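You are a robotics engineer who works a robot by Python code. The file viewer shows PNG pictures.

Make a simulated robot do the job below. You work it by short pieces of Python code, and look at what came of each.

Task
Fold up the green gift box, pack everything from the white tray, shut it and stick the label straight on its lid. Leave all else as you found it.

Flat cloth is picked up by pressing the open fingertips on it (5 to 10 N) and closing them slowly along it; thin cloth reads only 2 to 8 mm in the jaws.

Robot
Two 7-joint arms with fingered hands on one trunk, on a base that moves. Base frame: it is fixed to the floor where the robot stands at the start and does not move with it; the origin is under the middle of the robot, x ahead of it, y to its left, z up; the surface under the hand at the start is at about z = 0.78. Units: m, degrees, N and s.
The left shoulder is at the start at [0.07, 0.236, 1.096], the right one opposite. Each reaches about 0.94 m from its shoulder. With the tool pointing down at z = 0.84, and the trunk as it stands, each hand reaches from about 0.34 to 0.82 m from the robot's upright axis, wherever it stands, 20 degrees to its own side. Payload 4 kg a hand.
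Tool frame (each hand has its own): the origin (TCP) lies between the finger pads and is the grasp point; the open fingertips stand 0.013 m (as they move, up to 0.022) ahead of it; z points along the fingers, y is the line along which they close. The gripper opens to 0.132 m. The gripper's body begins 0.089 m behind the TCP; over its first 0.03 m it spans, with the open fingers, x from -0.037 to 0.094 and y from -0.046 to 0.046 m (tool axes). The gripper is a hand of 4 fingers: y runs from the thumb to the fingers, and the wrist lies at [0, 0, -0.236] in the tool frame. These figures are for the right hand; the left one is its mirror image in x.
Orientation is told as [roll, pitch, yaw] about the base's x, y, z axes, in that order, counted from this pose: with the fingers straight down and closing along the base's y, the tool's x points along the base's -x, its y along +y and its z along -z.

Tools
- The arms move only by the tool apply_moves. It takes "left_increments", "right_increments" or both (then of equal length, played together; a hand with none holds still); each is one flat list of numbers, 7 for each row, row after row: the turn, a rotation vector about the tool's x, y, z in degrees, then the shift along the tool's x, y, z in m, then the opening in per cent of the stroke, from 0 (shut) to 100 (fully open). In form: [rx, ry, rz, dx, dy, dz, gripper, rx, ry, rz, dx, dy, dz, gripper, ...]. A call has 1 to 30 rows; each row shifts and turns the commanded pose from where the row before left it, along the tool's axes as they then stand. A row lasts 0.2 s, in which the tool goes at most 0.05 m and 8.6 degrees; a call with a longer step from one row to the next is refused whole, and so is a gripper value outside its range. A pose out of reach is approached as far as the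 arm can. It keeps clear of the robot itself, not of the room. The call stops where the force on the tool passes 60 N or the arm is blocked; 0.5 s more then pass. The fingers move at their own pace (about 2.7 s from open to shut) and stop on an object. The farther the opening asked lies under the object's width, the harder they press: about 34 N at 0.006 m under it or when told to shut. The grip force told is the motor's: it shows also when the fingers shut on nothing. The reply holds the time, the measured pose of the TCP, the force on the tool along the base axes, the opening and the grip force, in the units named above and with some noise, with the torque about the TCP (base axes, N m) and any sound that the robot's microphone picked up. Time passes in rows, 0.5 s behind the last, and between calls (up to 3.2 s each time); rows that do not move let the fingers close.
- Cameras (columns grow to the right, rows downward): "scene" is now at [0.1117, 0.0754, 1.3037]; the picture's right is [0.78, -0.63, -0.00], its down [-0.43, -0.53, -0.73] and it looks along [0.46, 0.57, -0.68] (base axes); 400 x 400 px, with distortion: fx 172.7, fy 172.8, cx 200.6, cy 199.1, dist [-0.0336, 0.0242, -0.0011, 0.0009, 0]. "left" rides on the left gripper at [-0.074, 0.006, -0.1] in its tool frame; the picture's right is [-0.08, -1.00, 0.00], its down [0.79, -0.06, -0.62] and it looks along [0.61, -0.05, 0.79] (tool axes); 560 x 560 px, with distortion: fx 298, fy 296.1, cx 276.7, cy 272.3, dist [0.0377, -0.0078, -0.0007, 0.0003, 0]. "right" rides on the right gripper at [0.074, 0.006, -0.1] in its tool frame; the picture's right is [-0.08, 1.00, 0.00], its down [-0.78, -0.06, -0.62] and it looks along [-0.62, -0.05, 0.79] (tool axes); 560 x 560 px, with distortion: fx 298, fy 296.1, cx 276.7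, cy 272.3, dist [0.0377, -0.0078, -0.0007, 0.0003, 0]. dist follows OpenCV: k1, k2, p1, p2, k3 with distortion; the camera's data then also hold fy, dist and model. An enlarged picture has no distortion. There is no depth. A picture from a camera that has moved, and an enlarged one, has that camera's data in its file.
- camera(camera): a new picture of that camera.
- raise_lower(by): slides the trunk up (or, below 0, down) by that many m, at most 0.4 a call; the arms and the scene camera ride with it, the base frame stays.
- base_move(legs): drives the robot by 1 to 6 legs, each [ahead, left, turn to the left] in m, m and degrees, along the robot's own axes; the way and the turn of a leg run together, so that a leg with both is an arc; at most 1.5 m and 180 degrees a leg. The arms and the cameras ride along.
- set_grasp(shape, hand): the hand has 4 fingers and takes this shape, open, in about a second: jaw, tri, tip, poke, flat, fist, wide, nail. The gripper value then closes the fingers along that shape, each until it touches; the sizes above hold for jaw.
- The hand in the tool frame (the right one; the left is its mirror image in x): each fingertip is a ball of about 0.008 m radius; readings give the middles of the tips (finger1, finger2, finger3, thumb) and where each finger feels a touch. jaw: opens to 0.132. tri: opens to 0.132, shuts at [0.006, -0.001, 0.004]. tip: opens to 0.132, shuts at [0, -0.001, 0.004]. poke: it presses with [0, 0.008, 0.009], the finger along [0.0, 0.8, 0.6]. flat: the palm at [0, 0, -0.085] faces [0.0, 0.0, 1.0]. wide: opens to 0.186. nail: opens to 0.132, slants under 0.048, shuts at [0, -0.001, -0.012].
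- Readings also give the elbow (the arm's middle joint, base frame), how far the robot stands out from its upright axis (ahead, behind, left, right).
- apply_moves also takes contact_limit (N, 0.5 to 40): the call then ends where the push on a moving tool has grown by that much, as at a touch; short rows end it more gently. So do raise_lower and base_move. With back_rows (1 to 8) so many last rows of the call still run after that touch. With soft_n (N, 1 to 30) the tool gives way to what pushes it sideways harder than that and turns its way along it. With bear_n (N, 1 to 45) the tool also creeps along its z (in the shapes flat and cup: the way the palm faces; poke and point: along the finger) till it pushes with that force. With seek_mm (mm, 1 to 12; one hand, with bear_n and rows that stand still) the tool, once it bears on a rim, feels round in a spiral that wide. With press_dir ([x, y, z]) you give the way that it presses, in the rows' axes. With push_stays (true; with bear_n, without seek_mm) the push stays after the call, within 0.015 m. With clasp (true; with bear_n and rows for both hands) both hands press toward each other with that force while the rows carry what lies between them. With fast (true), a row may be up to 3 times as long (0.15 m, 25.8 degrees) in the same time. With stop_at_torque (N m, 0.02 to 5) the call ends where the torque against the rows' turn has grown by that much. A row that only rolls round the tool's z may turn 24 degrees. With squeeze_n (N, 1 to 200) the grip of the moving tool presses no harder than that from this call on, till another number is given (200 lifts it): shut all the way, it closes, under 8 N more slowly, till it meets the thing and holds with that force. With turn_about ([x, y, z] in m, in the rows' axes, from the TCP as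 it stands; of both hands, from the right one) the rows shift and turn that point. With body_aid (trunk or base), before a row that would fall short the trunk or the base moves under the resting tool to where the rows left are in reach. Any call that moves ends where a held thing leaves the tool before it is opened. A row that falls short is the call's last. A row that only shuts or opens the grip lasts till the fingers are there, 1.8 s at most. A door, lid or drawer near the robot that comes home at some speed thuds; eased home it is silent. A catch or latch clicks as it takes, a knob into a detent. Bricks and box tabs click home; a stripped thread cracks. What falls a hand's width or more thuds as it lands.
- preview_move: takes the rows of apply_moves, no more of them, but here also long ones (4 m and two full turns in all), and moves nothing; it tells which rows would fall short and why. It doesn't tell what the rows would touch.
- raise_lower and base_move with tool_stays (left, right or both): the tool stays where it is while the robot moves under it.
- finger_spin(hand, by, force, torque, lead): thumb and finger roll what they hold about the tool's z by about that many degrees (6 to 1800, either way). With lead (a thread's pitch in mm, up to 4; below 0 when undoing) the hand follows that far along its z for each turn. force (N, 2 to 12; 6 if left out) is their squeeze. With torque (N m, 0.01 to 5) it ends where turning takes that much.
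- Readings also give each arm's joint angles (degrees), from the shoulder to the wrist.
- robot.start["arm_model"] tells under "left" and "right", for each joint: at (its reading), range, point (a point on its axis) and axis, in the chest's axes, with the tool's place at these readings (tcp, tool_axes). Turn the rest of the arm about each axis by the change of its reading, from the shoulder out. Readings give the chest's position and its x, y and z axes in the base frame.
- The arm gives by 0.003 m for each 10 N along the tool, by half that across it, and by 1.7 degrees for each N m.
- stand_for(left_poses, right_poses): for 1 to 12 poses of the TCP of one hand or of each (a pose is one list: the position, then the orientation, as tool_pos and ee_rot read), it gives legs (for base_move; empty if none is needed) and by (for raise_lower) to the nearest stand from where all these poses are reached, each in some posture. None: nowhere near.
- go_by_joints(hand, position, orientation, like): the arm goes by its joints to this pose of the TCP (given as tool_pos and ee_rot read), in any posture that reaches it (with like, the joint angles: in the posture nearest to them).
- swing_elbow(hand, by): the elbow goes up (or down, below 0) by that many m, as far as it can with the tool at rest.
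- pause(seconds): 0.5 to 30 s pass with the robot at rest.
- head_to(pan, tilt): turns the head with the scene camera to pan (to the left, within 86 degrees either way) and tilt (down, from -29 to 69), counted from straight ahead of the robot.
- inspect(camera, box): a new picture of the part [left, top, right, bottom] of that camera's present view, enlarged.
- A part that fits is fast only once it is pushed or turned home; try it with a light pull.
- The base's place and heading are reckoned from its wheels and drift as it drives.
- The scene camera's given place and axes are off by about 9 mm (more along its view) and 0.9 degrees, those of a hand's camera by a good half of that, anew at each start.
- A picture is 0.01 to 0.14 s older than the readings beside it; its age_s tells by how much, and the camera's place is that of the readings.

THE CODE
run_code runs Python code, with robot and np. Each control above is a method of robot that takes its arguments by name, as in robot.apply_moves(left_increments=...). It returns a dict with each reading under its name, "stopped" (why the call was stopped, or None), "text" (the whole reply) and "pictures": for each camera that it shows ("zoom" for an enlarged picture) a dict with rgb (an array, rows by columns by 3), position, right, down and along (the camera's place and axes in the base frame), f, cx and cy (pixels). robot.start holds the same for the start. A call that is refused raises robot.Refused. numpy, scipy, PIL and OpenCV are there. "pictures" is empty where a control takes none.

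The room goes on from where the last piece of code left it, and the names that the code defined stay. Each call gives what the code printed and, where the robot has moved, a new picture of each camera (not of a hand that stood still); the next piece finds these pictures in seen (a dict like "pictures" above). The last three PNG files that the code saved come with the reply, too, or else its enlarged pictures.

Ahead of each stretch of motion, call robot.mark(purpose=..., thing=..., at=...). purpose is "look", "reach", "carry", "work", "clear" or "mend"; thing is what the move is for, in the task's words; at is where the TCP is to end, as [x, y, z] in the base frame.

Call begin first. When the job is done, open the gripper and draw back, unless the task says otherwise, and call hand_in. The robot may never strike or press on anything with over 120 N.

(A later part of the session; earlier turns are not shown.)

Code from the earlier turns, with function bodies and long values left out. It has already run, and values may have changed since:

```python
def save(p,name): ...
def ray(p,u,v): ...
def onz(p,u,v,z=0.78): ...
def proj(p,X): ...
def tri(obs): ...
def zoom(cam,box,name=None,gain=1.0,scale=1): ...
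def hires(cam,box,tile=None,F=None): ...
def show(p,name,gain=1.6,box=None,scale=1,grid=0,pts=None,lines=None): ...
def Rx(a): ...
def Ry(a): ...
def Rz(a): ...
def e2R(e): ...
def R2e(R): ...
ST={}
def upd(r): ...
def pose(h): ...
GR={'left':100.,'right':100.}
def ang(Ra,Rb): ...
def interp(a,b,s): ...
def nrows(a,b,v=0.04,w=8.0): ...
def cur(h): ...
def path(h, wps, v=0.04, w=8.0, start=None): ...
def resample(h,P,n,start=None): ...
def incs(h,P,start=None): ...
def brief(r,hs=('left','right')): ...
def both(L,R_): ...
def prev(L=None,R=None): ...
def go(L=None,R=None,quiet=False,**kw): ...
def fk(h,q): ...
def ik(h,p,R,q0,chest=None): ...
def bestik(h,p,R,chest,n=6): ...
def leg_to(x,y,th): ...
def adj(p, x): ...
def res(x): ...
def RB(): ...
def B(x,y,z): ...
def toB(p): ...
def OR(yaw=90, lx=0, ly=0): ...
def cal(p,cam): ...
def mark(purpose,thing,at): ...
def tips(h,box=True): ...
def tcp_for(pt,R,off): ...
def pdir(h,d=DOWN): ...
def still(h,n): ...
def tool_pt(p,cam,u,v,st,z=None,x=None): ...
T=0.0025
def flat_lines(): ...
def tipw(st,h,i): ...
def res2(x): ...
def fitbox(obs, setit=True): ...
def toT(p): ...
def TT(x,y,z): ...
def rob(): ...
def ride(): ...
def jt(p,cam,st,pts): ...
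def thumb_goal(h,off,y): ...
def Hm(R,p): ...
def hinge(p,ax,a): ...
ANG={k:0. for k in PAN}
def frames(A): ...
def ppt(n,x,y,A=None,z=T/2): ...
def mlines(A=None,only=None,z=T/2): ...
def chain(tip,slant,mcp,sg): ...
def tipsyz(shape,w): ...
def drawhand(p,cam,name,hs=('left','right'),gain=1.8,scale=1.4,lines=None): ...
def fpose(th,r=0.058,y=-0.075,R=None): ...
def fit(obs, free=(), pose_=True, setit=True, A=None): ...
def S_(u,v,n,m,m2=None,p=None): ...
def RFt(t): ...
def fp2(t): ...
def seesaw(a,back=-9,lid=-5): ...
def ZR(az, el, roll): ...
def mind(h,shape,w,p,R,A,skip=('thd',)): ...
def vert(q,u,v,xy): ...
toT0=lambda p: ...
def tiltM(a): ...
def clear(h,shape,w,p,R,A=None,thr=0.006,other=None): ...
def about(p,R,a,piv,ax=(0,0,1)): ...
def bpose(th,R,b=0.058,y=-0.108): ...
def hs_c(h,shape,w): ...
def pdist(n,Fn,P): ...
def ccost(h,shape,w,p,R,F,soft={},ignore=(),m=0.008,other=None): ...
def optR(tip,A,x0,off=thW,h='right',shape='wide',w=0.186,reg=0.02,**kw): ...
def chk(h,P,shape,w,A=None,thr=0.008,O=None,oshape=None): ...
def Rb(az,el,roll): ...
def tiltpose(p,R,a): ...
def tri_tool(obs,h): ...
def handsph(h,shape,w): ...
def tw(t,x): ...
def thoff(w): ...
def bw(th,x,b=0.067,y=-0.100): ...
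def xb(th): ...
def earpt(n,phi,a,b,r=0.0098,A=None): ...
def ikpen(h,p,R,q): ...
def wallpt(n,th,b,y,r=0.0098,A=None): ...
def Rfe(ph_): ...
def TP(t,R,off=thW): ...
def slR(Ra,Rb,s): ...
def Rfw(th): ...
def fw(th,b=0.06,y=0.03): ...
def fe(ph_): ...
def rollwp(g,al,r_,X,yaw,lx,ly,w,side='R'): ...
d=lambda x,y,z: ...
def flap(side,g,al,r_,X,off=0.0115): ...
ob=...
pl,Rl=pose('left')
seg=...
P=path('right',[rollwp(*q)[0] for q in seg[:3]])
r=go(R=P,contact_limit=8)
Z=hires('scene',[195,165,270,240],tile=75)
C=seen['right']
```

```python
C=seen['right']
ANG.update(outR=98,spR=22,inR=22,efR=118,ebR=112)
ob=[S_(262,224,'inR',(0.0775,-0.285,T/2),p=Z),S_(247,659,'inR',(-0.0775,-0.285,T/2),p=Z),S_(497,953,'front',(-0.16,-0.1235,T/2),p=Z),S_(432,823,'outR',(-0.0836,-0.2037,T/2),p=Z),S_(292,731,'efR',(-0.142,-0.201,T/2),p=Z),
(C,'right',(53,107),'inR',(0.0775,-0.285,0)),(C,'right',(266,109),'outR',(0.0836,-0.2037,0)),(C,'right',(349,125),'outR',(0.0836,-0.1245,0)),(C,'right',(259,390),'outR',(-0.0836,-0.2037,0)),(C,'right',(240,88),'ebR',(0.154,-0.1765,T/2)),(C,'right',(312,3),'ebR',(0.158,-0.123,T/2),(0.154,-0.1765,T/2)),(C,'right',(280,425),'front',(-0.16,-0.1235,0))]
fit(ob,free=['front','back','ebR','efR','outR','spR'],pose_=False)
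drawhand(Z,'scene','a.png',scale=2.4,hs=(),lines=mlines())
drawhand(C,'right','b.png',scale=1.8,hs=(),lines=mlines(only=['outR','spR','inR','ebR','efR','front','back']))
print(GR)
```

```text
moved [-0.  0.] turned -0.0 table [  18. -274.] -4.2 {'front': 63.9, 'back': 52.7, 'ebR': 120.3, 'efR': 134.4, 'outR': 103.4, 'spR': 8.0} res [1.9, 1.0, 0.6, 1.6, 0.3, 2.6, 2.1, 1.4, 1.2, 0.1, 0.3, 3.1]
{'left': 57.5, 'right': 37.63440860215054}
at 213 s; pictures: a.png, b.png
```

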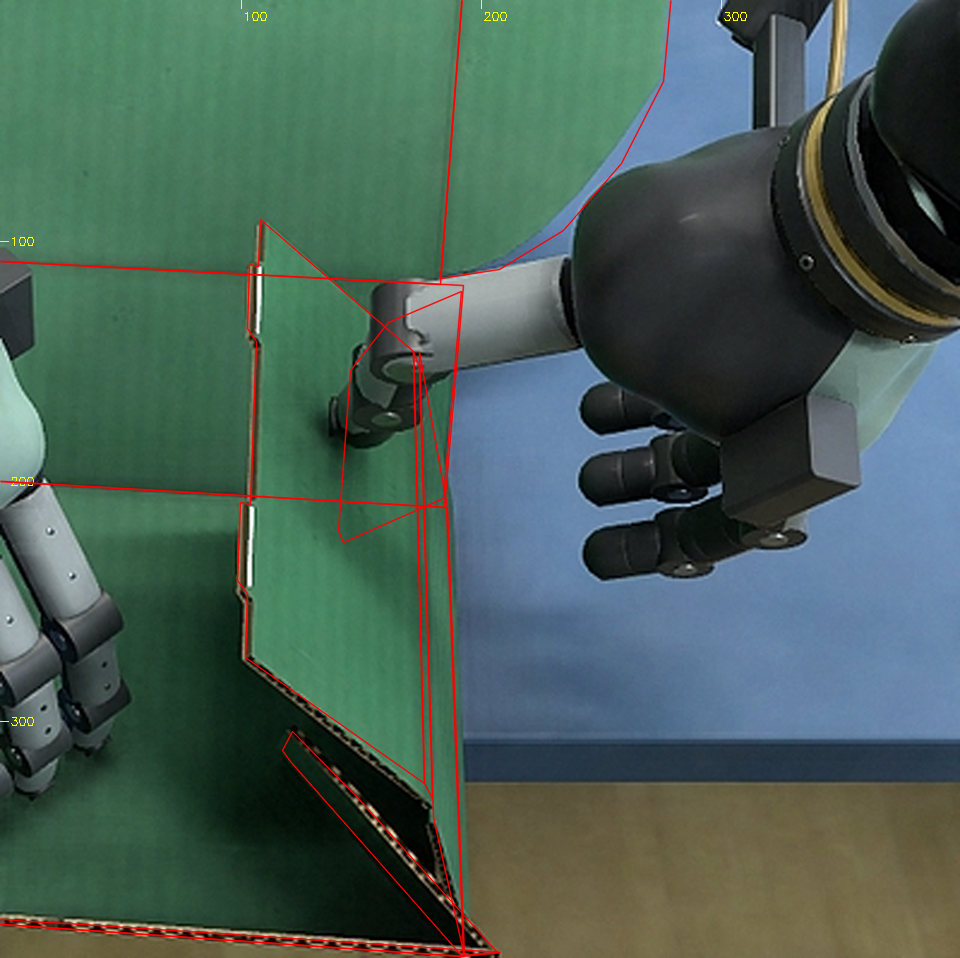

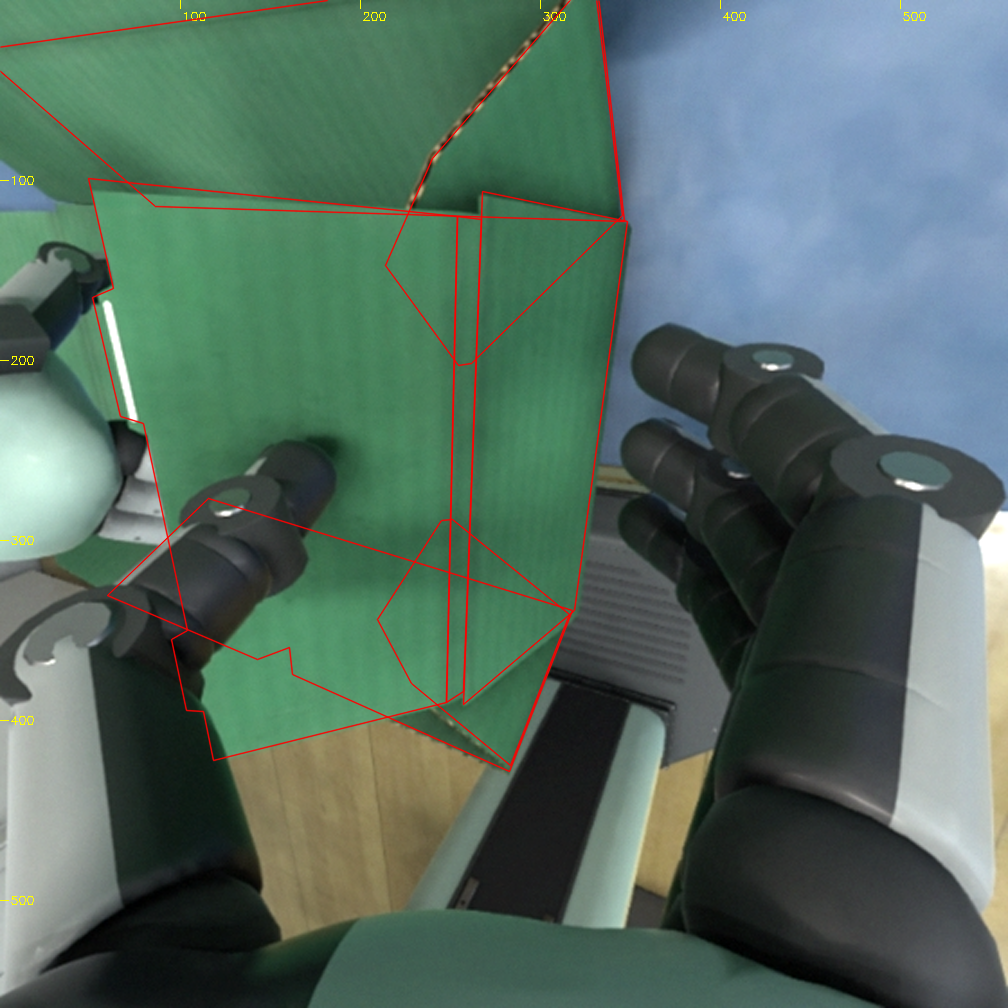

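```python
print(ST['left_force'],ST['left_wrist_torque'],ST['right_force'],ST['right_wrist_torque'],ST['left_elbow'],ST['right_elbow'])
print(RB().T@np.array(ST['left_force']),RB().T@np.array(ST['right_force']))
for th in (53,64,70,73,78,82,86):
    print(th,[(ph_,np.round([ppt('ebR',*q,dict(ANG,back=th,ebR=ph_))*1000 for q in ((0.154,-0.1765),(0.142,-0.201))]).astype(int).tolist()) for ph_ in (90,110,135)])
print(r['text'])
```

```text
[-2.8, 1.2, 28.6] [-0.12, 0.48, 0.04] [0.0, -2.1, 1.5] [0.05, 0.05, 0.01] [0.0562, 0.7206, 1.2037] [0.2759, -0.0346, 1.2154]
[-2.2613  2.0412 28.6   ] [-0.6793 -1.9871  1.5   ]
53 [(90, [[83, -123, 90], [56, -123, 95]]), (110, [[86, -105, 88], [60, -96, 92]]), (135, [[96, -85, 80], [75, -68, 81]])]
64 [(90, [[66, -123, 88], [39, -123, 88]]), (110, [[69, -105, 87], [43, -96, 86]]), (135, [[80, -85, 81], [60, -68, 78]])]
70 [(90, [[57, -123, 86], [30, -123, 83]]), (110, [[60, -105, 85], [35, -96, 81]]), (135, [[72, -85, 80], [52, -68, 75]])]
73 [(90, [[53, -123, 84], [26, -123, 80]]), (110, [[56, -105, 83], [31, -96, 79]]), (135, [[68, -85, 80], [48, -68, 73]])]
78 [(90, [[46, -123, 81], [19, -123, 75]]), (110, [[49, -105, 81], [24, -96, 74]]), (135, [[61, -85, 78], [42, -68, 70]])]
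82 [(90, [[40, -123, 78], [14, -123, 70]]), (110, [[44, -105, 78], [19, -96, 69]]), (135, [[56, -85, 76], [37, -68, 67]])]
86 [(90, [[35, -123, 75], [10, -123, 65]]), (110, [[38, -105, 75], [15, -96, 65]]), (135, [[51, -85, 74], [33, -68, 63]])]
time_s: 212.8
left_tool_pos: [0.2738, 0.5547, 0.7964]
left_ee_rot: [0.3, 0.6, 153.8]
left_force: [-2.8, 1.2, 28.6]
left_still pressing with: 28
left_wrist_torque: [-0.12, 0.48, 0.04]
left_width: 0.1084
left_grasp_force: 0.1
left_shape: wide
left_fingertips: [[-0.0224, 0.0615, 0.005], [-0.0003, 0.0617, 0.0061], [0.0229, 0.0622, 0.0048], [-0.0003, -0.0635, 0.0034]]
left_touch: [[-0.0255, 0.0665, 0.0133], [-0.0029, 0.0657, 0.0131], -, [-0.0024, -0.0697, 0.0133]]
left_joint angles: [97.0, 14.9, -112.9, 87.5, -68.5, 7.7, 23.2]
left_elbow: [0.0562, 0.7206, 1.2037]
right_tool_pos: [0.3428, 0.3947, 0.8903]
right_ee_rot: [-25.6, 16.8, -161.2]
right_force: [0.0, -2.1, 1.5]
right_wrist_torque: [0.05, 0.05, 0.01]
right_width: 0.0582
right_grasp_force: 0.1
right_shape: wide
right_fingertips: [[0.023, 0.0377, 0.0054], [-0.0005, 0.037, 0.0043], [-0.0226, 0.0379, 0.0054], [-0.0001, -0.0372, 0.0028]]
right_touch: [-, -, -, [-0.0062, -0.0408, 0.013]]
right_joint angles: [101.6, 50.0, -107.7, 116.8, -49.2, -3.6, -113.8]
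right_elbow: [0.2759, -0.0346, 1.2154]
right joints allow a turn about the tool's z of: [290.0, -60.0]
trunk travel left (down, up): [-0.657, 0.283]
robot x, y, heading: [-0.2023, 0.2836, 23.1]
stands out: [0.612, 0.288, 0.372, 0.558]
chest position: [-0.2016, 0.2859, 1.176]
chest axes: [[0.919, 0.3943, -0.001], [-0.3943, 0.919, 0.0011], [0.0013, -0.0006, 1.0]]
head pan, tilt: [0.1, 49.9]
at 213 s; pictures: none, as the robot has not moved
```

```python
Arest=dict(ANG,outR=56,spR=4,inR=11,efR=72,ebR=70,front=68,back=54)
Aup=dict(Arest,front=92,back=92,efR=88,ebR=88,efL=88,ebL=88,outL=55)
res=[]
for yaw in (150,160,170,180):
  for lx in (8,14,20):
    for cx in (0.005,0.015,0.025):
      for cy in (-0.045,-0.035):
        R_=OR(yaw,lx,0); 
        # level thumb and nearest finger by a lean about the tool's x
        th=np.array([0,-0.0635,0.004]); f3=np.array([-0.023,0.062,0.005])
        for it in range(3):
            dz=(R_@(th-f3))[2]; R_=R_@Rx(np.degrees(dz/0.1255)*(-1))
        dz=(R_@(th-f3))[2]
        p_=B(cx,cy,0.0025+0.009)-R_@((th+f3)/2)
        o=[x for x in clear('right','wide',0.108,p_,R_,Aup,0.012) if not x.startswith(('floor','table'))]+[x for x in clear('right','wide',0.108,p_,R_,Arest,0.012) if not x.startswith(('floor','table'))]
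        if len(o)<2: print(yaw,lx,cx,cy,round(dz*1000,1),np.round(toB(p_+R_@th)*1000),np.round(toB(p_+R_@f3)*1000),o)
```

```text
170 8 0.005 -0.035 0.0 [27. 25. 12.] [-17. -95.  11.] ['lid~cam -18']
170 8 0.015 -0.035 0.0 [37. 25. 12.] [ -7. -95.  11.] ['lid~cam -13']
170 8 0.025 -0.035 0.0 [47. 25. 12.] [  3. -95.  11.] ['lid~cam -3']
170 14 0.005 -0.035 0.0 [28. 25. 12.] [-18. -95.  11.] ['lid~cam -4']
170 14 0.015 -0.035 0.0 [38. 25. 12.] [ -8. -95.  11.] ['lid~cam -14']
170 14 0.025 -0.035 0.0 [48. 25. 12.] [  2. -95.  11.] ['lid~cam -16']
170 20 0.005 -0.035 0.0 [29. 24. 12.] [-19. -94.  11.] ['lid~cam 9']
170 20 0.015 -0.035 0.0 [39. 24. 12.] [ -9. -94.  11.] ['lid~cam -1']
170 20 0.025 -0.035 0.0 [49. 24. 12.] [  1. -94.  11.] ['lid~cam -11']
180 8 0.005 -0.035 0.0 [17. 28. 12.] [ -7. -98.  11.] ['lid~cam -19']
180 8 0.015 -0.035 0.0 [27. 28. 12.] [  3. -98.  11.] ['lid~cam -12']
180 8 0.025 -0.035 0.0 [37. 28. 12.] [ 13. -98.  11.] ['lid~cam -4']
180 14 0.005 -0.035 0.0 [17. 28. 12.] [ -7. -98.  11.] ['lid~cam -5']
180 14 0.015 -0.035 0.0 [27. 28. 12.] [  3. -98.  11.] ['lid~cam -15']
180 14 0.025 -0.035 0.0 [37. 28. 12.] [ 13. -98.  11.] ['lid~cam -16']
180 20 0.005 -0.035 0.0 [17. 28. 12.] [ -7. -98.  11.] ['lid~cam 10']
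180 20 0.015 -0.035 0.0 [27. 28. 12.] [  3. -98.  11.] ['lid~cam -0']
180 20 0.025 -0.035 0.0 [37. 28. 12.] [ 13. -98.  11.] ['lid~cam -10']
at 213 s; pictures: none, as the robot has not moved
```

```python
def holdpose(h,yaw,lx,cx,cy,w=0.108):
    R_=OR(yaw,lx,0); th=np.array([0,-(w/2+0.0095),0.004]); fs=[np.array([x,w/2+0.008,0.005]) for x in (-0.023,0,0.023)]
    f3=min(fs,key=lambda f:(R_@f)[2])
    for it in range(4):
        dz=(R_@(th-f3))[2]; R_=R_@Rx(-np.degrees(dz/(w+0.0175)))
    p_=B(cx,cy,0.0025+0.009)-R_@((th+f3)/2); return p_,R_,toB(p_+R_@th),toB(p_+R_@f3)
for yaw,lx,cx,cy in ((180,22,0.012,-0.035),(180,26,0.012,-0.035),(185,26,0.015,-0.035),(190,26,0.015,-0.035),(180,30,0.018,-0.035)):
    p_,R_,a_,b_=holdpose('right',yaw,lx,cx,cy)
    o=[x for A_ in (Aup,Arest) for x in clear('right','wide',0.108,p_,R_,A_,0.02) if not x.startswith(('floor','table'))]
    print(yaw,lx,np.round(a_*1000),np.round(b_*1000),o)
# left back ear
for ph_ in (-15,0,30,60,90,110,130):
    b=np.interp(ph_,[0,90,135],[0.045,0.034,0.03]); t,Ax=earpt('ebL',ph_,0.062,b,r=0.012,A=Arest); F=frames(Ax); out=[]
    for yaw in (-20,0,20,40,60):
        for lx in (-15,0,15):
            for ly in (0,12,24):
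                R_=OR(yaw,lx,ly); c=ccost('left','wide',0.186,TP(t,R_),R_,F,soft={'ebL':(1,0.0)},m=0.01)
                out.append((round(c),yaw,lx,ly))
    out.sort(); print(ph_,np.round(toB(t)*1000),len([o for o in out if o[0]<3]),[o[1:] for o in out if o[0]<3][:40])
```

```text
180 22 [24. 28. 12.] [ -0. -98.  11.] ['front~blk 17', 'lid~cam 8', 'efR~f3d 19', 'ebR~f1d 18', 'outR~f3d 20', 'outR~f3d 20']
180 26 [25. 28. 12.] [ -1. -98.  11.] ['front~blk 9', 'lid~cam 18', 'efR~f3d 19', 'ebR~f1d 18', 'outR~f3d 20', 'outR~f3d 20']
185 26 [22. 28. 12.] [  8. -98.  11.] ['front~blk 10', 'lid~cam 15', 'efR~f3m 19', 'ebR~f3d 18', 'outR~f3d 19', 'outR~f3d 19']
190 26 [15. 29. 12.] [ 15. -99.  11.] ['front~blk 10', 'back~f1d 18', 'lid~cam 15', 'efR~f3m 19', 'ebR~f3m 17', 'outR~f3d 18', 'outR~f3d 18']
180 30 [31. 27. 12.] [  5. -97.  11.] ['front~blk 3', 'ebR~f1d 18', 'outR~f3d 20', 'outR~f3d 20']
-15 [133. 179.  21.] 0 []
0 [121. 185.  30.] 0 []
30 [ 92. 183.  46.] 4 [(-20, 0, 12), (0, -15, 12), (-20, -15, 12), (-20, -15, 24)]
60 [ 68. 165.  59.] 28 [(-20, -15, 12), (-20, 0, 12), (-20, 0, 24), (-20, 15, 0), (-20, 15, 12), (-20, 15, 24), (0, -15, 12), (0, -15, 24), (0, 0, 12), (0, 0, 24), (0, 15, 12), (0, 15, 24), (20, -15, 0), (20, -15, 12), (20, -15, 24), (20, 0, 12), (20, 15, 12), (40, -15, 0), (40, -15, 12), (40, 0, 0), (40, 0, 12), (40, 15, 12), (60, -15, 0), (60, 0, 0), (-20, 0, 0), (0, 0, 0), (20, 0, 0), (20, 0, 24)]
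90 [ 53. 136.  65.] 38 [(-20, 0, 0), (-20, 0, 12), (-20, 0, 24), (-20, 15, 0), (-20, 15, 12), (-20, 15, 24), (0, -15, 12), (0, -15, 24), (0, 0, 0), (0, 0, 12), (0, 0, 24), (0, 15, 12), (0, 15, 24), (20, -15, 0), (20, -15, 12), (20, -15, 24), (20, 0, 0), (20, 0, 12), (20, 0, 24), (20, 15, 12), (20, 15, 24), (40, -15, 0), (40, -15, 12), (40, -15, 24), (40, 0, 0), (40, 0, 12), (40, 0, 24), (40, 15, 0), (40, 15, 12), (40, 15, 24), (60, -15, 0), (60, -15, 12), (60, -15, 24), (60, 0, 0), (60, 0, 12), (60, 0, 24), (0, -15, 0), (0, 15, 0)]
110 [ 52. 114.  64.] 38 [(-20, 0, 0), (-20, 0, 12), (-20, 0, 24), (-20, 15, 0), (-20, 15, 12), (-20, 15, 24), (0, -15, 0), (0, -15, 12), (0, -15, 24), (0, 0, 0), (0, 0, 12), (0, 0, 24), (0, 15, 0), (0, 15, 12), (0, 15, 24), (20, -15, 0), (20, -15, 12), (20, -15, 24), (20, 0, 0), (20, 0, 12), (20, 0, 24), (20, 15, 0), (20, 15, 12), (20, 15, 24), (40, -15, 0), (40, -15, 12), (40, -15, 24), (40, 0, 0), (40, 0, 12), (40, 0, 24), (40, 15, 0), (40, 15, 12), (40, 15, 24), (60, -15, 0), (60, -15, 12), (60, -15, 24), (60, 0, 12), (60, 0, 24)]
130 [56. 93. 59.] 35 [(-20, 0, 12), (-20, 0, 24), (-20, 15, 0), (-20, 15, 12), (-20, 15, 24), (0, -15, 24), (0, 0, 0), (0, 0, 12), (0, 0, 24), (0, 15, 0), (0, 15, 12), (0, 15, 24), (20, -15, 0), (20, -15, 12), (20, -15, 24), (20, 0, 0), (20, 0, 12), (20, 0, 24), (20, 15, 0), (20, 15, 12), (20, 15, 24), (40, -15, 0), (40, -15, 12), (40, -15, 24), (40, 0, 0), (40, 0, 12), (40, 0, 24), (40, 15, 12), (40, 15, 24), (60, -15, 0), (60, -15, 12), (60, -15, 24), (60, 0, 24), (40, 15, 0), (60, 0, 12)]
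at 213 s; pictures: none, as the robot has not moved
```

```python
def eb(ph_,A=None):
    a=np.interp(ph_,[0,40,90],[0.069,0.066,0.060]); b=np.interp(ph_,[0,90,135],[0.046,0.036,0.034]); t,Ax=earpt('ebL',ph_,a,b,r=0.012,A=A or Arest)
    R_=OR(np.interp(ph_,[0,60,130],[-15,-8,0]),np.interp(ph_,[0,60,130],[-10,-2,4]),np.interp(ph_,[0,60,130],[10,10,6])); return (TP(t,R_),R_,100,1),Ax,t
for ph_ in (-16,0,15,30,45,60,75,90,105,120,130):
    wp,Ax,t=eb(ph_); print(ph_,np.round(toB(t)*1000),clear('left','wide',0.186,wp[0],wp[1],Ax,0.008))
pH,RH,_,_=holdpose('right',185,24,0.014,-0.035)
# right: ease the flap back, leave over its tip, come in to the floor
rel=[(95,28,.045,.015,180,17,22,.075),(84,24,.05,.015,180,17,19,.085),(73,20,.056,.015,180,17,16,.095),(62,17,.062,.015,180,17,13,.105),(52,15,.068,.015,180,17,10,.108)]
PR1=path('right',[rollwp(*q)[0] for q in rel])
for q in rel: print(np.round(toB(rollwp(*q)[2])*1000),end=' ')
prev(None,PR1);
```

```text
-16 [136. 186.  20.] ['ebL~thd -3', 'grey~f1d -3']
0 [121. 192.  31.] ['ebL~thd -1', 'grey~f1d 8']
15 [106. 192.  40.] ['ebL~thd 0']
30 [ 91. 187.  49.] ['ebL~thd 2']
45 [ 78. 179.  56.] ['ebL~thd 3']
60 [ 68. 166.  62.] ['ebL~thd 3']
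75 [ 60. 152.  65.] ['ebL~thd 3']
90 [ 56. 136.  66.] ['ebL~thd 3']
105 [ 55. 120.  66.] ['ebL~thd 3']
120 [ 57. 104.  64.] ['ebL~thd 3']
130 [60. 95. 61.] ['ebL~thd 3']
[  15. -101.  132.] [  15. -129.  139.] [  15. -158.  141.] [  15. -189.  137.] [  15. -216.  128.] every row is in reach
right fingertips at the last pose, as now bent (base frame): [[0.426, 0.213, 0.895], [0.405, 0.207, 0.889], [0.385, 0.199, 0.882], [0.373, 0.285, 0.904]]
at 213 s; pictures: scene
```

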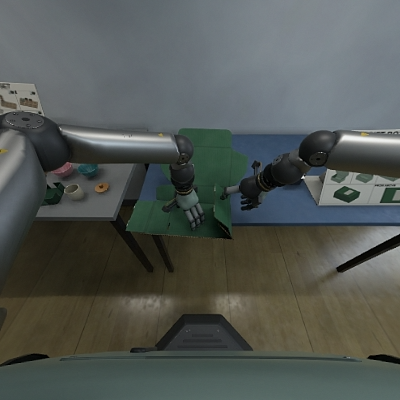

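```python
mark('clear','green gift box: right side wall',PR1[-1][0])
r=go(R=PR1)
print(ST['right_fingertips'],tips('right'))
Z=hires('scene',[195,165,280,245],tile=85)
drawhand(Z,'scene','a.png',scale=2.4,hs=(),lines=mlines(Arest))
```

```text
t 215.4 stopped: None
  right [0.3871 0.2437 0.9   ]  box[  14.2 -280.1  120. ] rot [-9.8, 17.1, -161.0] F [0.1, 0.2, 0.5] w 0.1073 g 0.0 q [ 109   62 -111  120  -66   -4 -121]
  | left_still pressing with: 28
  | left_touch: [[-0.0254, 0.0669, 0.0135], [-0.0027, 0.0662, 0.013], -, [-0.003, -0.0696, 0.0133]]
  | right joints allow a turn about the tool's z of: [290.0, -50.0]
[[0.0231, 0.0617, 0.0045], [0.0001, 0.0623, 0.0057], [-0.0231, 0.062, 0.006], [0.0003, -0.0628, 0.0044]] [[ 0.0408 -0.3401  0.1125]
 [ 0.0192 -0.3405  0.1045]
 [-0.0029 -0.3402  0.0975]
 [ 0.0125 -0.2175  0.1262]]
at 215 s; pictures: scene, right, a.png
```

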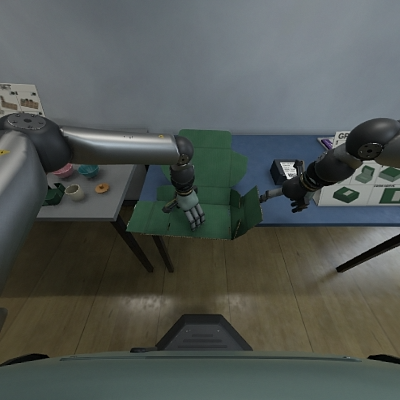

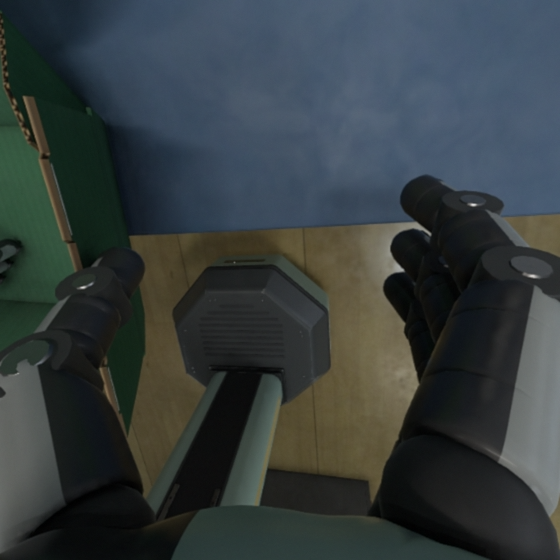

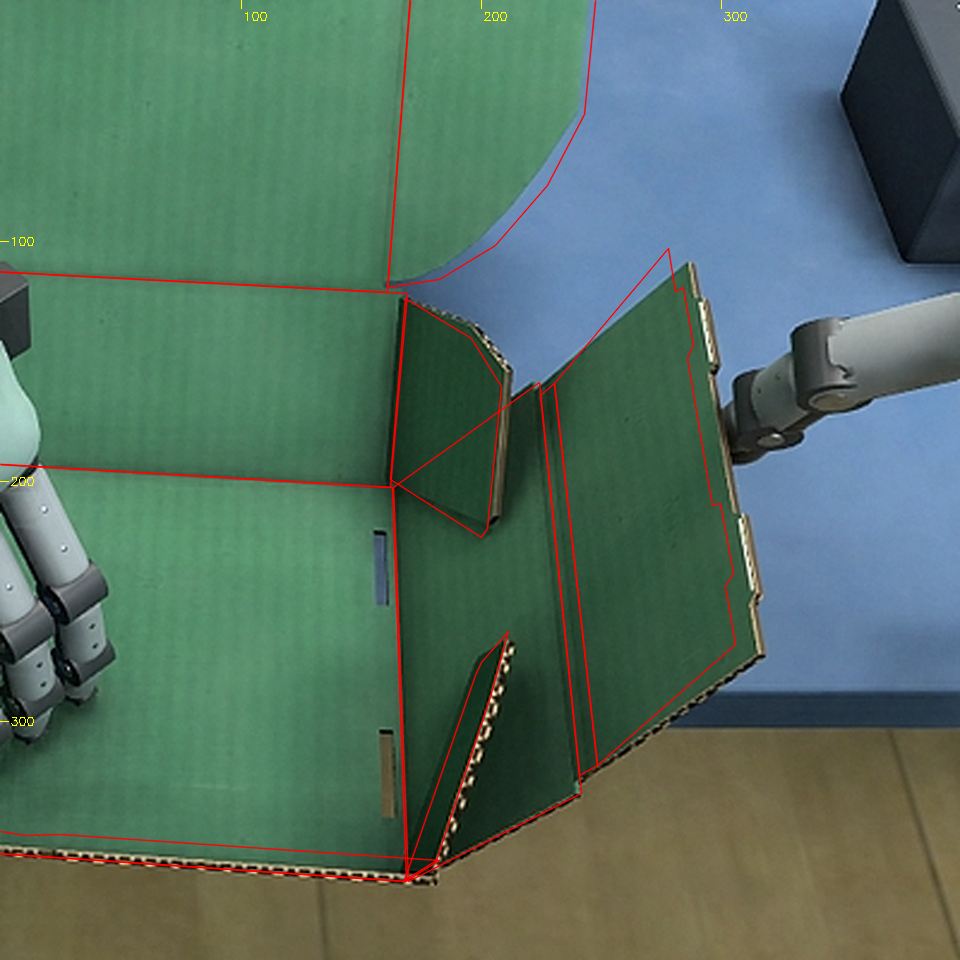

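```python
ANG.update(outR=56,spR=3,inR=5,efR=71,ebR=68,front=62,back=51.5,lid=-2); Arest=dict(ANG)
def eb(ph_,A=None):
    a=np.interp(ph_,[0,40,90],[0.069,0.066,0.060]); b=np.interp(ph_,[0,90,135],[0.047,0.036,0.034]); t,Ax=earpt('ebL',ph_,a,b,r=0.012,A=A or ANG)
    R_=OR(np.interp(ph_,[0,60,130],[-15,-8,0]),np.interp(ph_,[0,60,130],[-10,-2,4]),np.interp(ph_,[0,60,130],[15,10,6])); return (TP(t,R_),R_,100,1),Ax,t
w0,_,t0=eb(-10); print(np.round(toB(t0)*1000))
p0,R0,g0=cur('left'); cz=np.array([0,0,0.008])   # the aim stands 8 mm under the measured pose
Ra=OR(100,0,0); Rb=OR(45,-3,6); Rc=OR(5,-8,12)
PL=path('left',[(p0+[0,0,0.035],R0,g0,1),(B(0.005,0.15,0.075),Ra,g0),(B(0.04,0.25,0.095),Rb,75),(TP(B(0.115,0.235,0.07),Rc),Rc,100),(TP(t0+d(0,0.036,0.008),w0[1]),w0[1],100,3)])
chk('left',PL,'wide',lambda i,b:max(0.108,b[2]/100*0.186),thr=0.012)
pr,Rr,gr=cur('right')
PR=path('right',[(pr+d(0,-0.005,0.055),Rr,58,2),(B(0.012,-0.16,0.185),slR(Rr,RH,.5),58,4),(B(0.012,-0.05,0.15),RH,58,4),(pH+[0,0,0.05],RH,58,4),(pH+[0,0,0.015],RH,58,2),(pH+[0,0,0.004],RH,58,2)])
n=max(len(PL),len(PR)); print(len(PL),len(PR))
PR=[PR[0]]*0+PR
for i,b in enumerate(PR):
    o=clear('right','wide',0.108,b[0],b[1],ANG,0.012,('left','wide',0.13,PL[min(i,len(PL)-1)][0],PL[min(i,len(PL)-1)][1]))
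    if o: print('R',i,o)
PLc=[(p+cz,R,g) for p,R,g in PL]
prev(PLc,PR);
full=path('left',[eb(p_)[0] for p_ in (-10,5,20,35,50,65,80,95,110,122,131)],start=PL[-1]); prev([(p+cz,R,g) for p,R,g in (PL[3::4]+[PL[-1]]+full)],None);
```

```text
[132. 189.  22.]
left 21 ['grey~f1d 24']
22 18
R 0 ['inR~thd 10']
R 16 ['floor~thd 9', 'table~thd 12']
R 17 ['floor~thd 4', 'table~thd 6']
left hand would fall short: row 20, 21, 22 (row 20: joint 3 at its end (1 is at the shoulder); short by 0.006 m and 2.0 degrees; another posture of the arm reaches the last pose; with body_aid the robot looks for a place from which the rows are in reach)
left fingertips at the last pose, as now bent (base frame): [[0.35, 0.923, 0.815], [0.328, 0.922, 0.821], [0.305, 0.919, 0.826], [0.33, 0.798, 0.796]]
right fingertips at the last pose, as now bent (base frame): [[0.363, 0.431, 0.813], [0.344, 0.423, 0.803], [0.325, 0.414, 0.794], [0.296, 0.538, 0.794]]
left hand would fall short: row 5, 6, 7, 8 (row 5: joint 3 at its end (1 is at the shoulder); short by 0.007 m and 3.0 degrees; another posture of the arm reaches the last pose; with body_aid the robot looks for a place from which the rows are in reach)
left fingertips at the last pose, as now bent (base frame): [[0.281, 0.775, 0.836], [0.259, 0.767, 0.834], [0.237, 0.759, 0.832], [0.3, 0.649, 0.822]]
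at 215 s; pictures: scene
```

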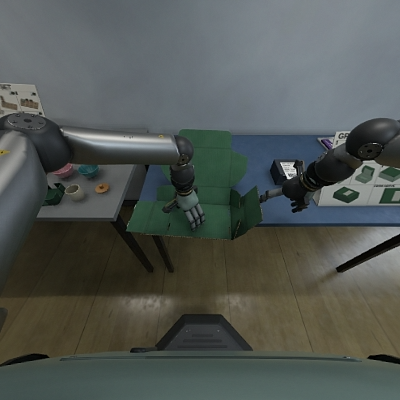

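```python
def mkL(y0,lx0,ly0):
    def eb(ph_,A=None):
        a=np.interp(ph_,[0,40,90],[0.070,0.066,0.060]); b=np.interp(ph_,[0,90,135],[0.047,0.036,0.034]); t,Ax=earpt('ebL',ph_,a,b,r=0.012,A=A or ANG)
        R_=OR(np.interp(ph_,[0,60,130],[y0,-8,0]),np.interp(ph_,[0,60,130],[lx0,3,6]),np.interp(ph_,[0,60,130],[ly0,9,5])); return (TP(t,R_),R_,100,1),Ax,t
    w0,_,t0=eb(-10)
    Rc=OR(5,lx0,ly0-2)
    PL=path('left',[(p0+[0,0,0.035],R0,g0,1),(B(0.005,0.15,0.075),Ra,g0),(B(0.04,0.25,0.095),OR(45,0,5),75),(TP(B(0.115,0.235,0.07),Rc),Rc,100),(TP(t0+d(0,0.036,0.008),w0[1]),w0[1],100,3)])
    return eb,PL
import io,contextlib
for y0,lx0,ly0 in ((-15,-4,13),(-15,0,13),(-20,2,13),(-10,-3,12),(-20,4,15)):
    eb,PL=mkL(y0,lx0,ly0)
    full=path('left',[eb(p_)[0] for p_ in (-10,5,20,35,50,65,80,95)],start=PL[-1])
    with contextlib.redirect_stdout(io.StringIO()): t_=prev([(p+cz,R,g) for p,R,g in PL+full][:30],None)['text']
    print((y0,lx0,ly0),len(PL),t_[:110].split('\n')[0],[clear('left','wide',0.186,*eb(p_)[0][:2],eb(p_)[1],0.008) for p_ in (-10,0,15)])
```

```text
(-15, -4, 13) 22 left hand would fall short: row 22 (row 22: joint 3, 7 at its end (1 is at the shoulder); short by 0.018 m and [['ebL~thd -5', 'grey~f1d 18'], ['ebL~thd -3'], ['ebL~thd -2']]
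(-15, 0, 13) 22 every row is in reach [['ebL~thd -6'], ['ebL~thd -4'], ['ebL~thm -3']]
(-20, 2, 13) 22 every row is in reach [['ebL~thd -5'], ['ebL~thd -4'], ['ebL~thm -2']]
(-10, -3, 12) 22 every row is in reach [['ebL~thd -6', 'grey~f1d 18'], ['ebL~thd -4'], ['ebL~thd -3']]
(-20, 4, 15) 22 every row is in reach [['ebL~thd -6'], ['ebL~thd -5'], ['ebL~thm -3']]
at 215 s; pictures: scene
```

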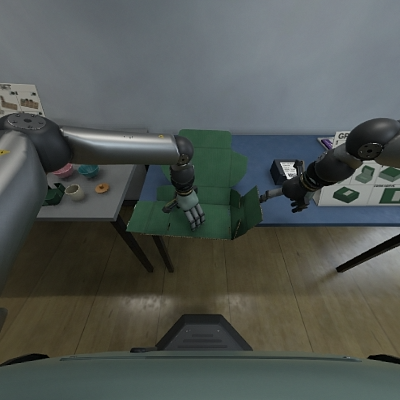

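```python
eb,PL=mkL(-15,0,13)
PRx=path('right',[(pr+d(0,-0.008,0.055),Rr,58,3),(B(0.012,-0.16,0.185),slR(Rr,RH,.5),58,5),(B(0.012,-0.05,0.15),RH,58,5),(pH+[0,0,0.05],RH,58,4),(pH+[0,0,0.015],RH,58,3),(pH+[0,0,0.003],RH,58,2)])
print(len(PL),len(PRx))
mark('reach','green gift box: floor and left back ear',PL[-1][0])
r=go(L=[(p+cz,R,g) for p,R,g in PL],R=PRx)
print(tips('left'),tips('right'))
mark('work','green gift box: hold the floor',pH)
r=go(R=still('right',3),bear_n=26,push_stays=True,press_dir=pdir('right'))
print(tips('right'))
HS=hires('scene',[110,110,300,290],tile=100); drawhand(HS,'scene','a.png',scale=1.3,hs=(),lines=mlines())
```

```text
22 22
t 220.9 stopped: None
  left [0.3289 0.8615 0.8156]  box[159.  323.3  35.6] rot [12.4, 2.9, 4.1] F [-0.5, -0.1, 0.6] w 0.1847 g 0.0 q [  98    9 -145   39  -64   34 -164]
  right [0.3187 0.4818 0.8027]  box[ 26.5 -32.7  22.7] rot [4.9, 23.9, -155.9] F [-0.4, 0.4, 1.8] w 0.1083 g 0.1 q [ 104    5 -122  101  -64  -16  -85]
  | right_touch: [-, -, -, [-0.006, -0.0706, 0.0132]]
  | left joints allow a turn about the tool's z of: [10.0, -350.0]
  | right joints allow a turn about the tool's z of: [260.0, -100.0]
[[0.2074 0.4114 0.0679]
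 [0.1855 0.4166 0.0699]
 [0.1634 0.4223 0.0709]
 [0.1319 0.2242 0.0288]] [[ 0.0528 -0.0924  0.0328]
 [ 0.0324 -0.095   0.0224]
 [ 0.0111 -0.097   0.0138]
 [ 0.0248  0.0315  0.0142]]
t 221.8 stopped: None
  right [0.3185 0.4824 0.8012]  box[ 26.5 -32.1  21.2] rot [4.2, 24.1, -156.0] F [-0.7, -3.3, 24.8] w 0.1079 g 0.2 q [ 104    5 -122  101  -63  -16  -85]
  | left_mean force: [-0.28, -0.09, 0.26]
  | right_mean force: [-0.28, -2.22, 16.84]
  | right_still pressing with: 26
  | right_touch: [-, -, [-0.0283, 0.0682, 0.0134], [-0.006, -0.0686, 0.013]]
  | right joints allow a turn about the tool's z of: [260.0, -100.0]
[[ 0.053  -0.0918  0.0307]
 [ 0.0326 -0.0943  0.0202]
 [ 0.0118 -0.0972  0.0115]
 [ 0.024   0.0311  0.0128]]
at 222 s; pictures: scene, right, left, a.png
```

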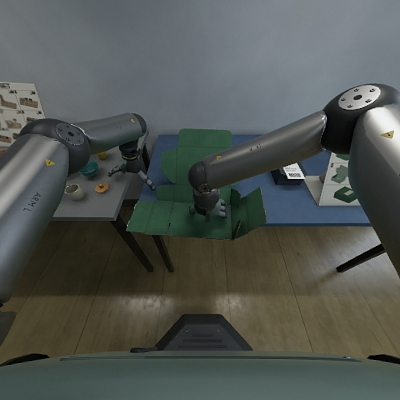

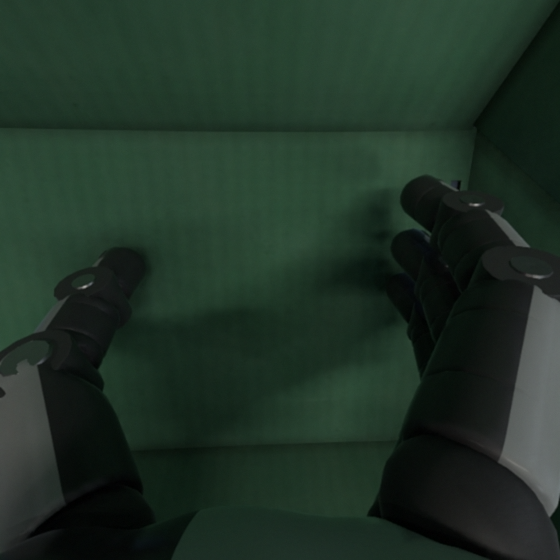

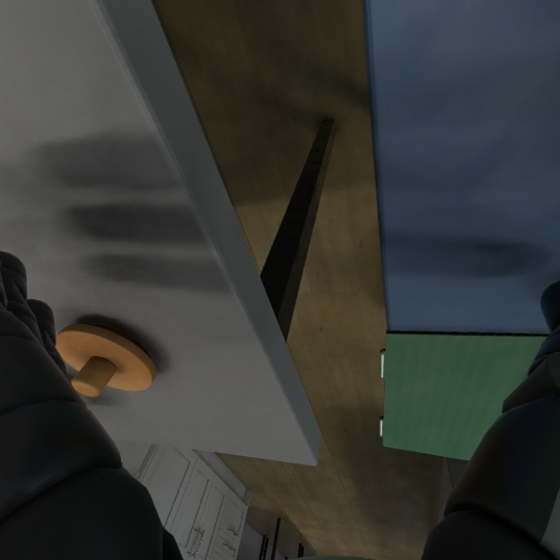

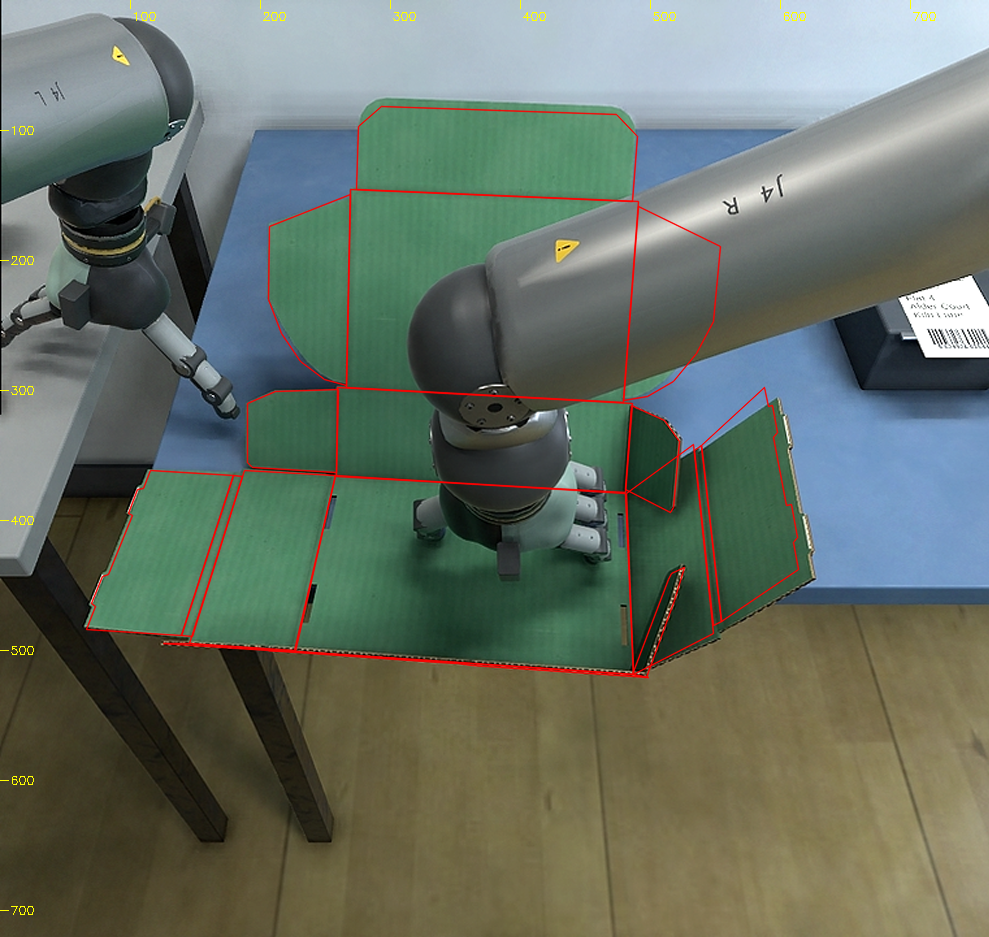

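```python
P=path('left',[eb(p_)[0] for p_ in (-8,6,20,34,48,62,76,90,104,116,124)])
mark('work','green gift box: left back ear',P[-1][0])
r=go(L=P)
print(tips('left'))
Z=hires('scene',[135,170,200,240],tile=70)
drawhand(Z,'scene','a.png',scale=2.4,hs=(),lines=mlines(dict(ANG,ebL=124)))
```

```text
t 225.2 stopped: None
  left [0.2788 0.7147 0.8367]  box[ 64.1 200.6  56.7] rot [5.7, -5.8, 18.0] F [0.2, 1.1, 0.3] w 0.1857 g 0.0 q [ 107   25 -124   87  -66    8 -124]
  | left_touch: [-, -, -, [-0.0057, -0.1111, -0.0093]]
  | right_still pressing with: 26
  | right_touch: [-, -, [-0.0279, 0.0675, 0.0144], [-0.0053, -0.07, 0.011]]
  | left joints allow a turn about the tool's z of: [60.0, -300.0]
[[0.086  0.3011 0.0808]
 [0.0634 0.3009 0.0794]
 [0.0407 0.3012 0.077 ]
 [0.062  0.0981 0.0613]]
at 225 s; pictures: scene, left, a.png
```

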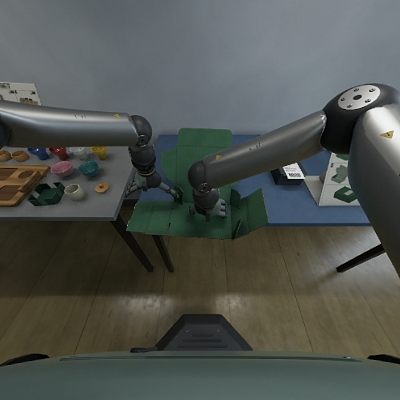

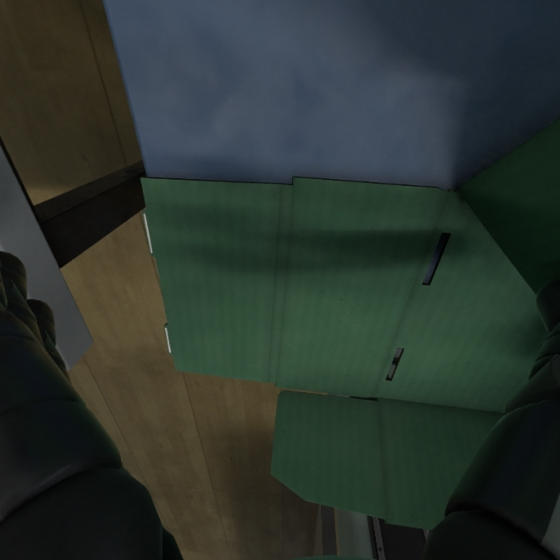

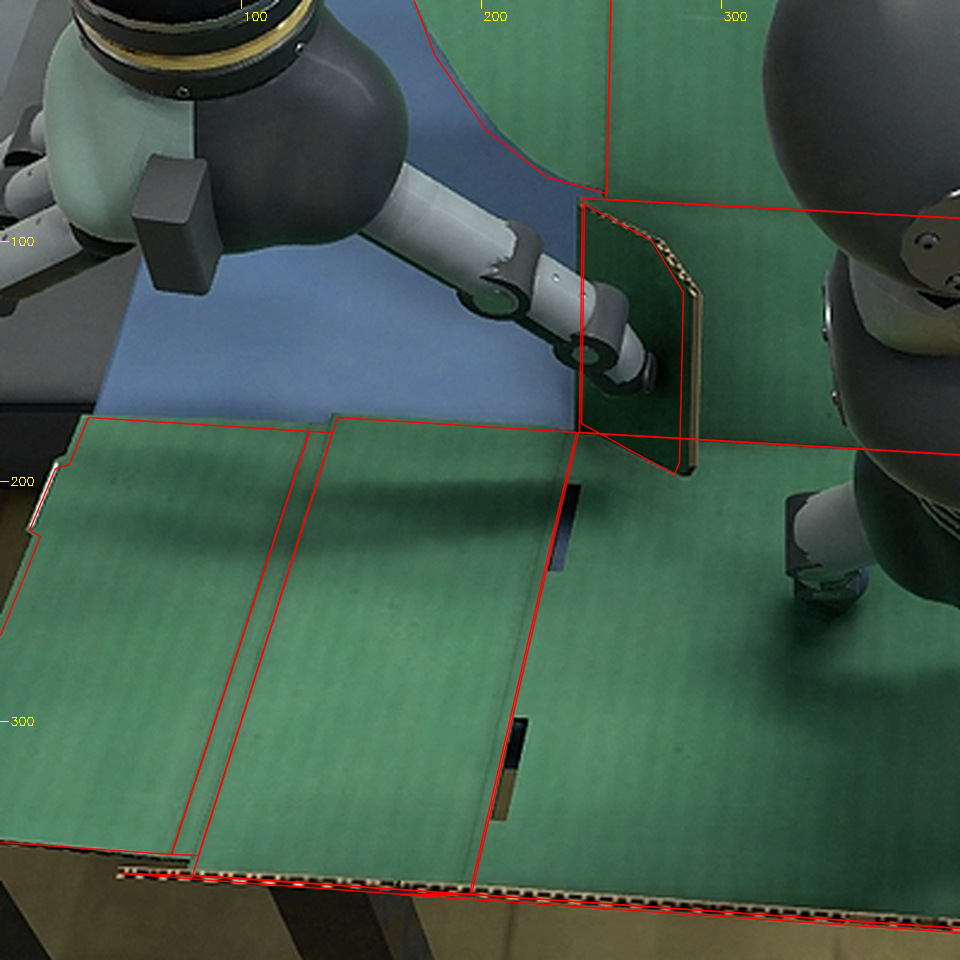

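```python
ANG['ebL']=66
def fl(ph_):
    b=np.interp(ph_,[0,90,135],[0.045,0.03,0.026]); t,Ax=earpt('efL',ph_,0.063,b,r=0.012)
    R_=OR(np.interp(ph_,[0,90,135],[38,10,2]),np.interp(ph_,[0,135],[10,6]),np.interp(ph_,[0,60,135],[2,6,6])); return (TP(t,R_),R_,100,1),Ax,t
for ph_ in (-14,0,20,40,60,80,100,120,128):
    wp,Ax,t=fl(ph_); print(ph_,np.round(toB(t)*1000),clear('left','wide',0.186,wp[0],wp[1],Ax,0.008,('right','wide',0.108,*pose('right'))))
w0,_,t0=fl(-12)
Rm=OR(12,8,7)
back=[eb(p_)[0] for p_ in (108,90,72,54)]
P1=path('left',back+[(TP(B(0.03,0.205,0.058),OR(2,5,8)),OR(2,5,8),100),(TP(B(-0.07,0.228,0.048),Rm),Rm,100),(TP(t0+d(-0.004,0.034,0.006),w0[1]),w0[1],100),(w0[0],w0[1],100,1)])
chk('left',P1[3:],'wide',0.186,thr=0.008)
P2=path('left',[fl(p_)[0] for p_ in (2,16,30,44,58,72,86,100,112,122)],start=P1[-1])
print(len(P1),len(P2)); prev(P1+P2,None);
```

```text
-14 [-130.  181.   28.] ['efL~thd 2']
0 [-116.  186.   35.] ['efL~thd 3']
20 [-95. 187.  42.] ['efL~thd 3']
40 [-75. 180.  49.] ['efL~thd 3']
60 [-58. 166.  55.] ['efL~thd 3']
80 [-46. 147.  57.] ['efL~thd 3']
100 [-40. 125.  57.] ['efL~thd 3']
120 [-42. 103.  54.] ['efL~thd 3']
128 [-45.  95.  52.] ['efL~thd 3']
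14 10
every row is in reach
left fingertips at the last pose, as now bent (base frame): [[0.149, 0.778, 0.852], [0.128, 0.769, 0.85], [0.107, 0.76, 0.847], [0.21, 0.584, 0.833]]
at 225 s; pictures: scene
```

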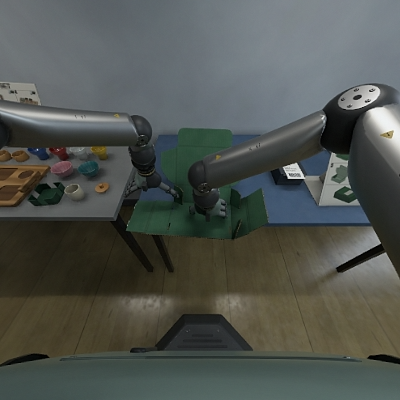

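```python
mark('work','green gift box: left front ear',P2[-1][0])
r=go(L=P1+P2)
print(tips('left'))
Z=hires('scene',[135,170,200,240],tile=70)
drawhand(Z,'scene','a.png',scale=2.4,hs=(),lines=mlines(dict(ANG,efL=126)))
```

```text
t 230.5 stopped: None
  left [0.1701 0.6781 0.8286]  box[-50.6 201.1  48.6] rot [5.3, -6.8, 23.5] F [0.3, 0.1, -0.3] w 0.1857 g 0.1 q [ 106   37 -118  114  -72   -4 -105]
  | left_touch: [-, -, -, [0.0065, -0.1128, -0.0105]]
  | right_still pressing with: 26
  | right_touch: [-, -, [-0.0285, 0.0673, 0.0125], [-0.006, -0.071, 0.0119]]
  | left joints allow a turn about the tool's z of: [70.0, -280.0]
[[-0.0388  0.3034  0.0724]
 [-0.0612  0.3011  0.0705]
 [-0.0838  0.2992  0.0677]
 [-0.0428  0.0982  0.0549]]
at 230 s; pictures: scene, left, a.png
```

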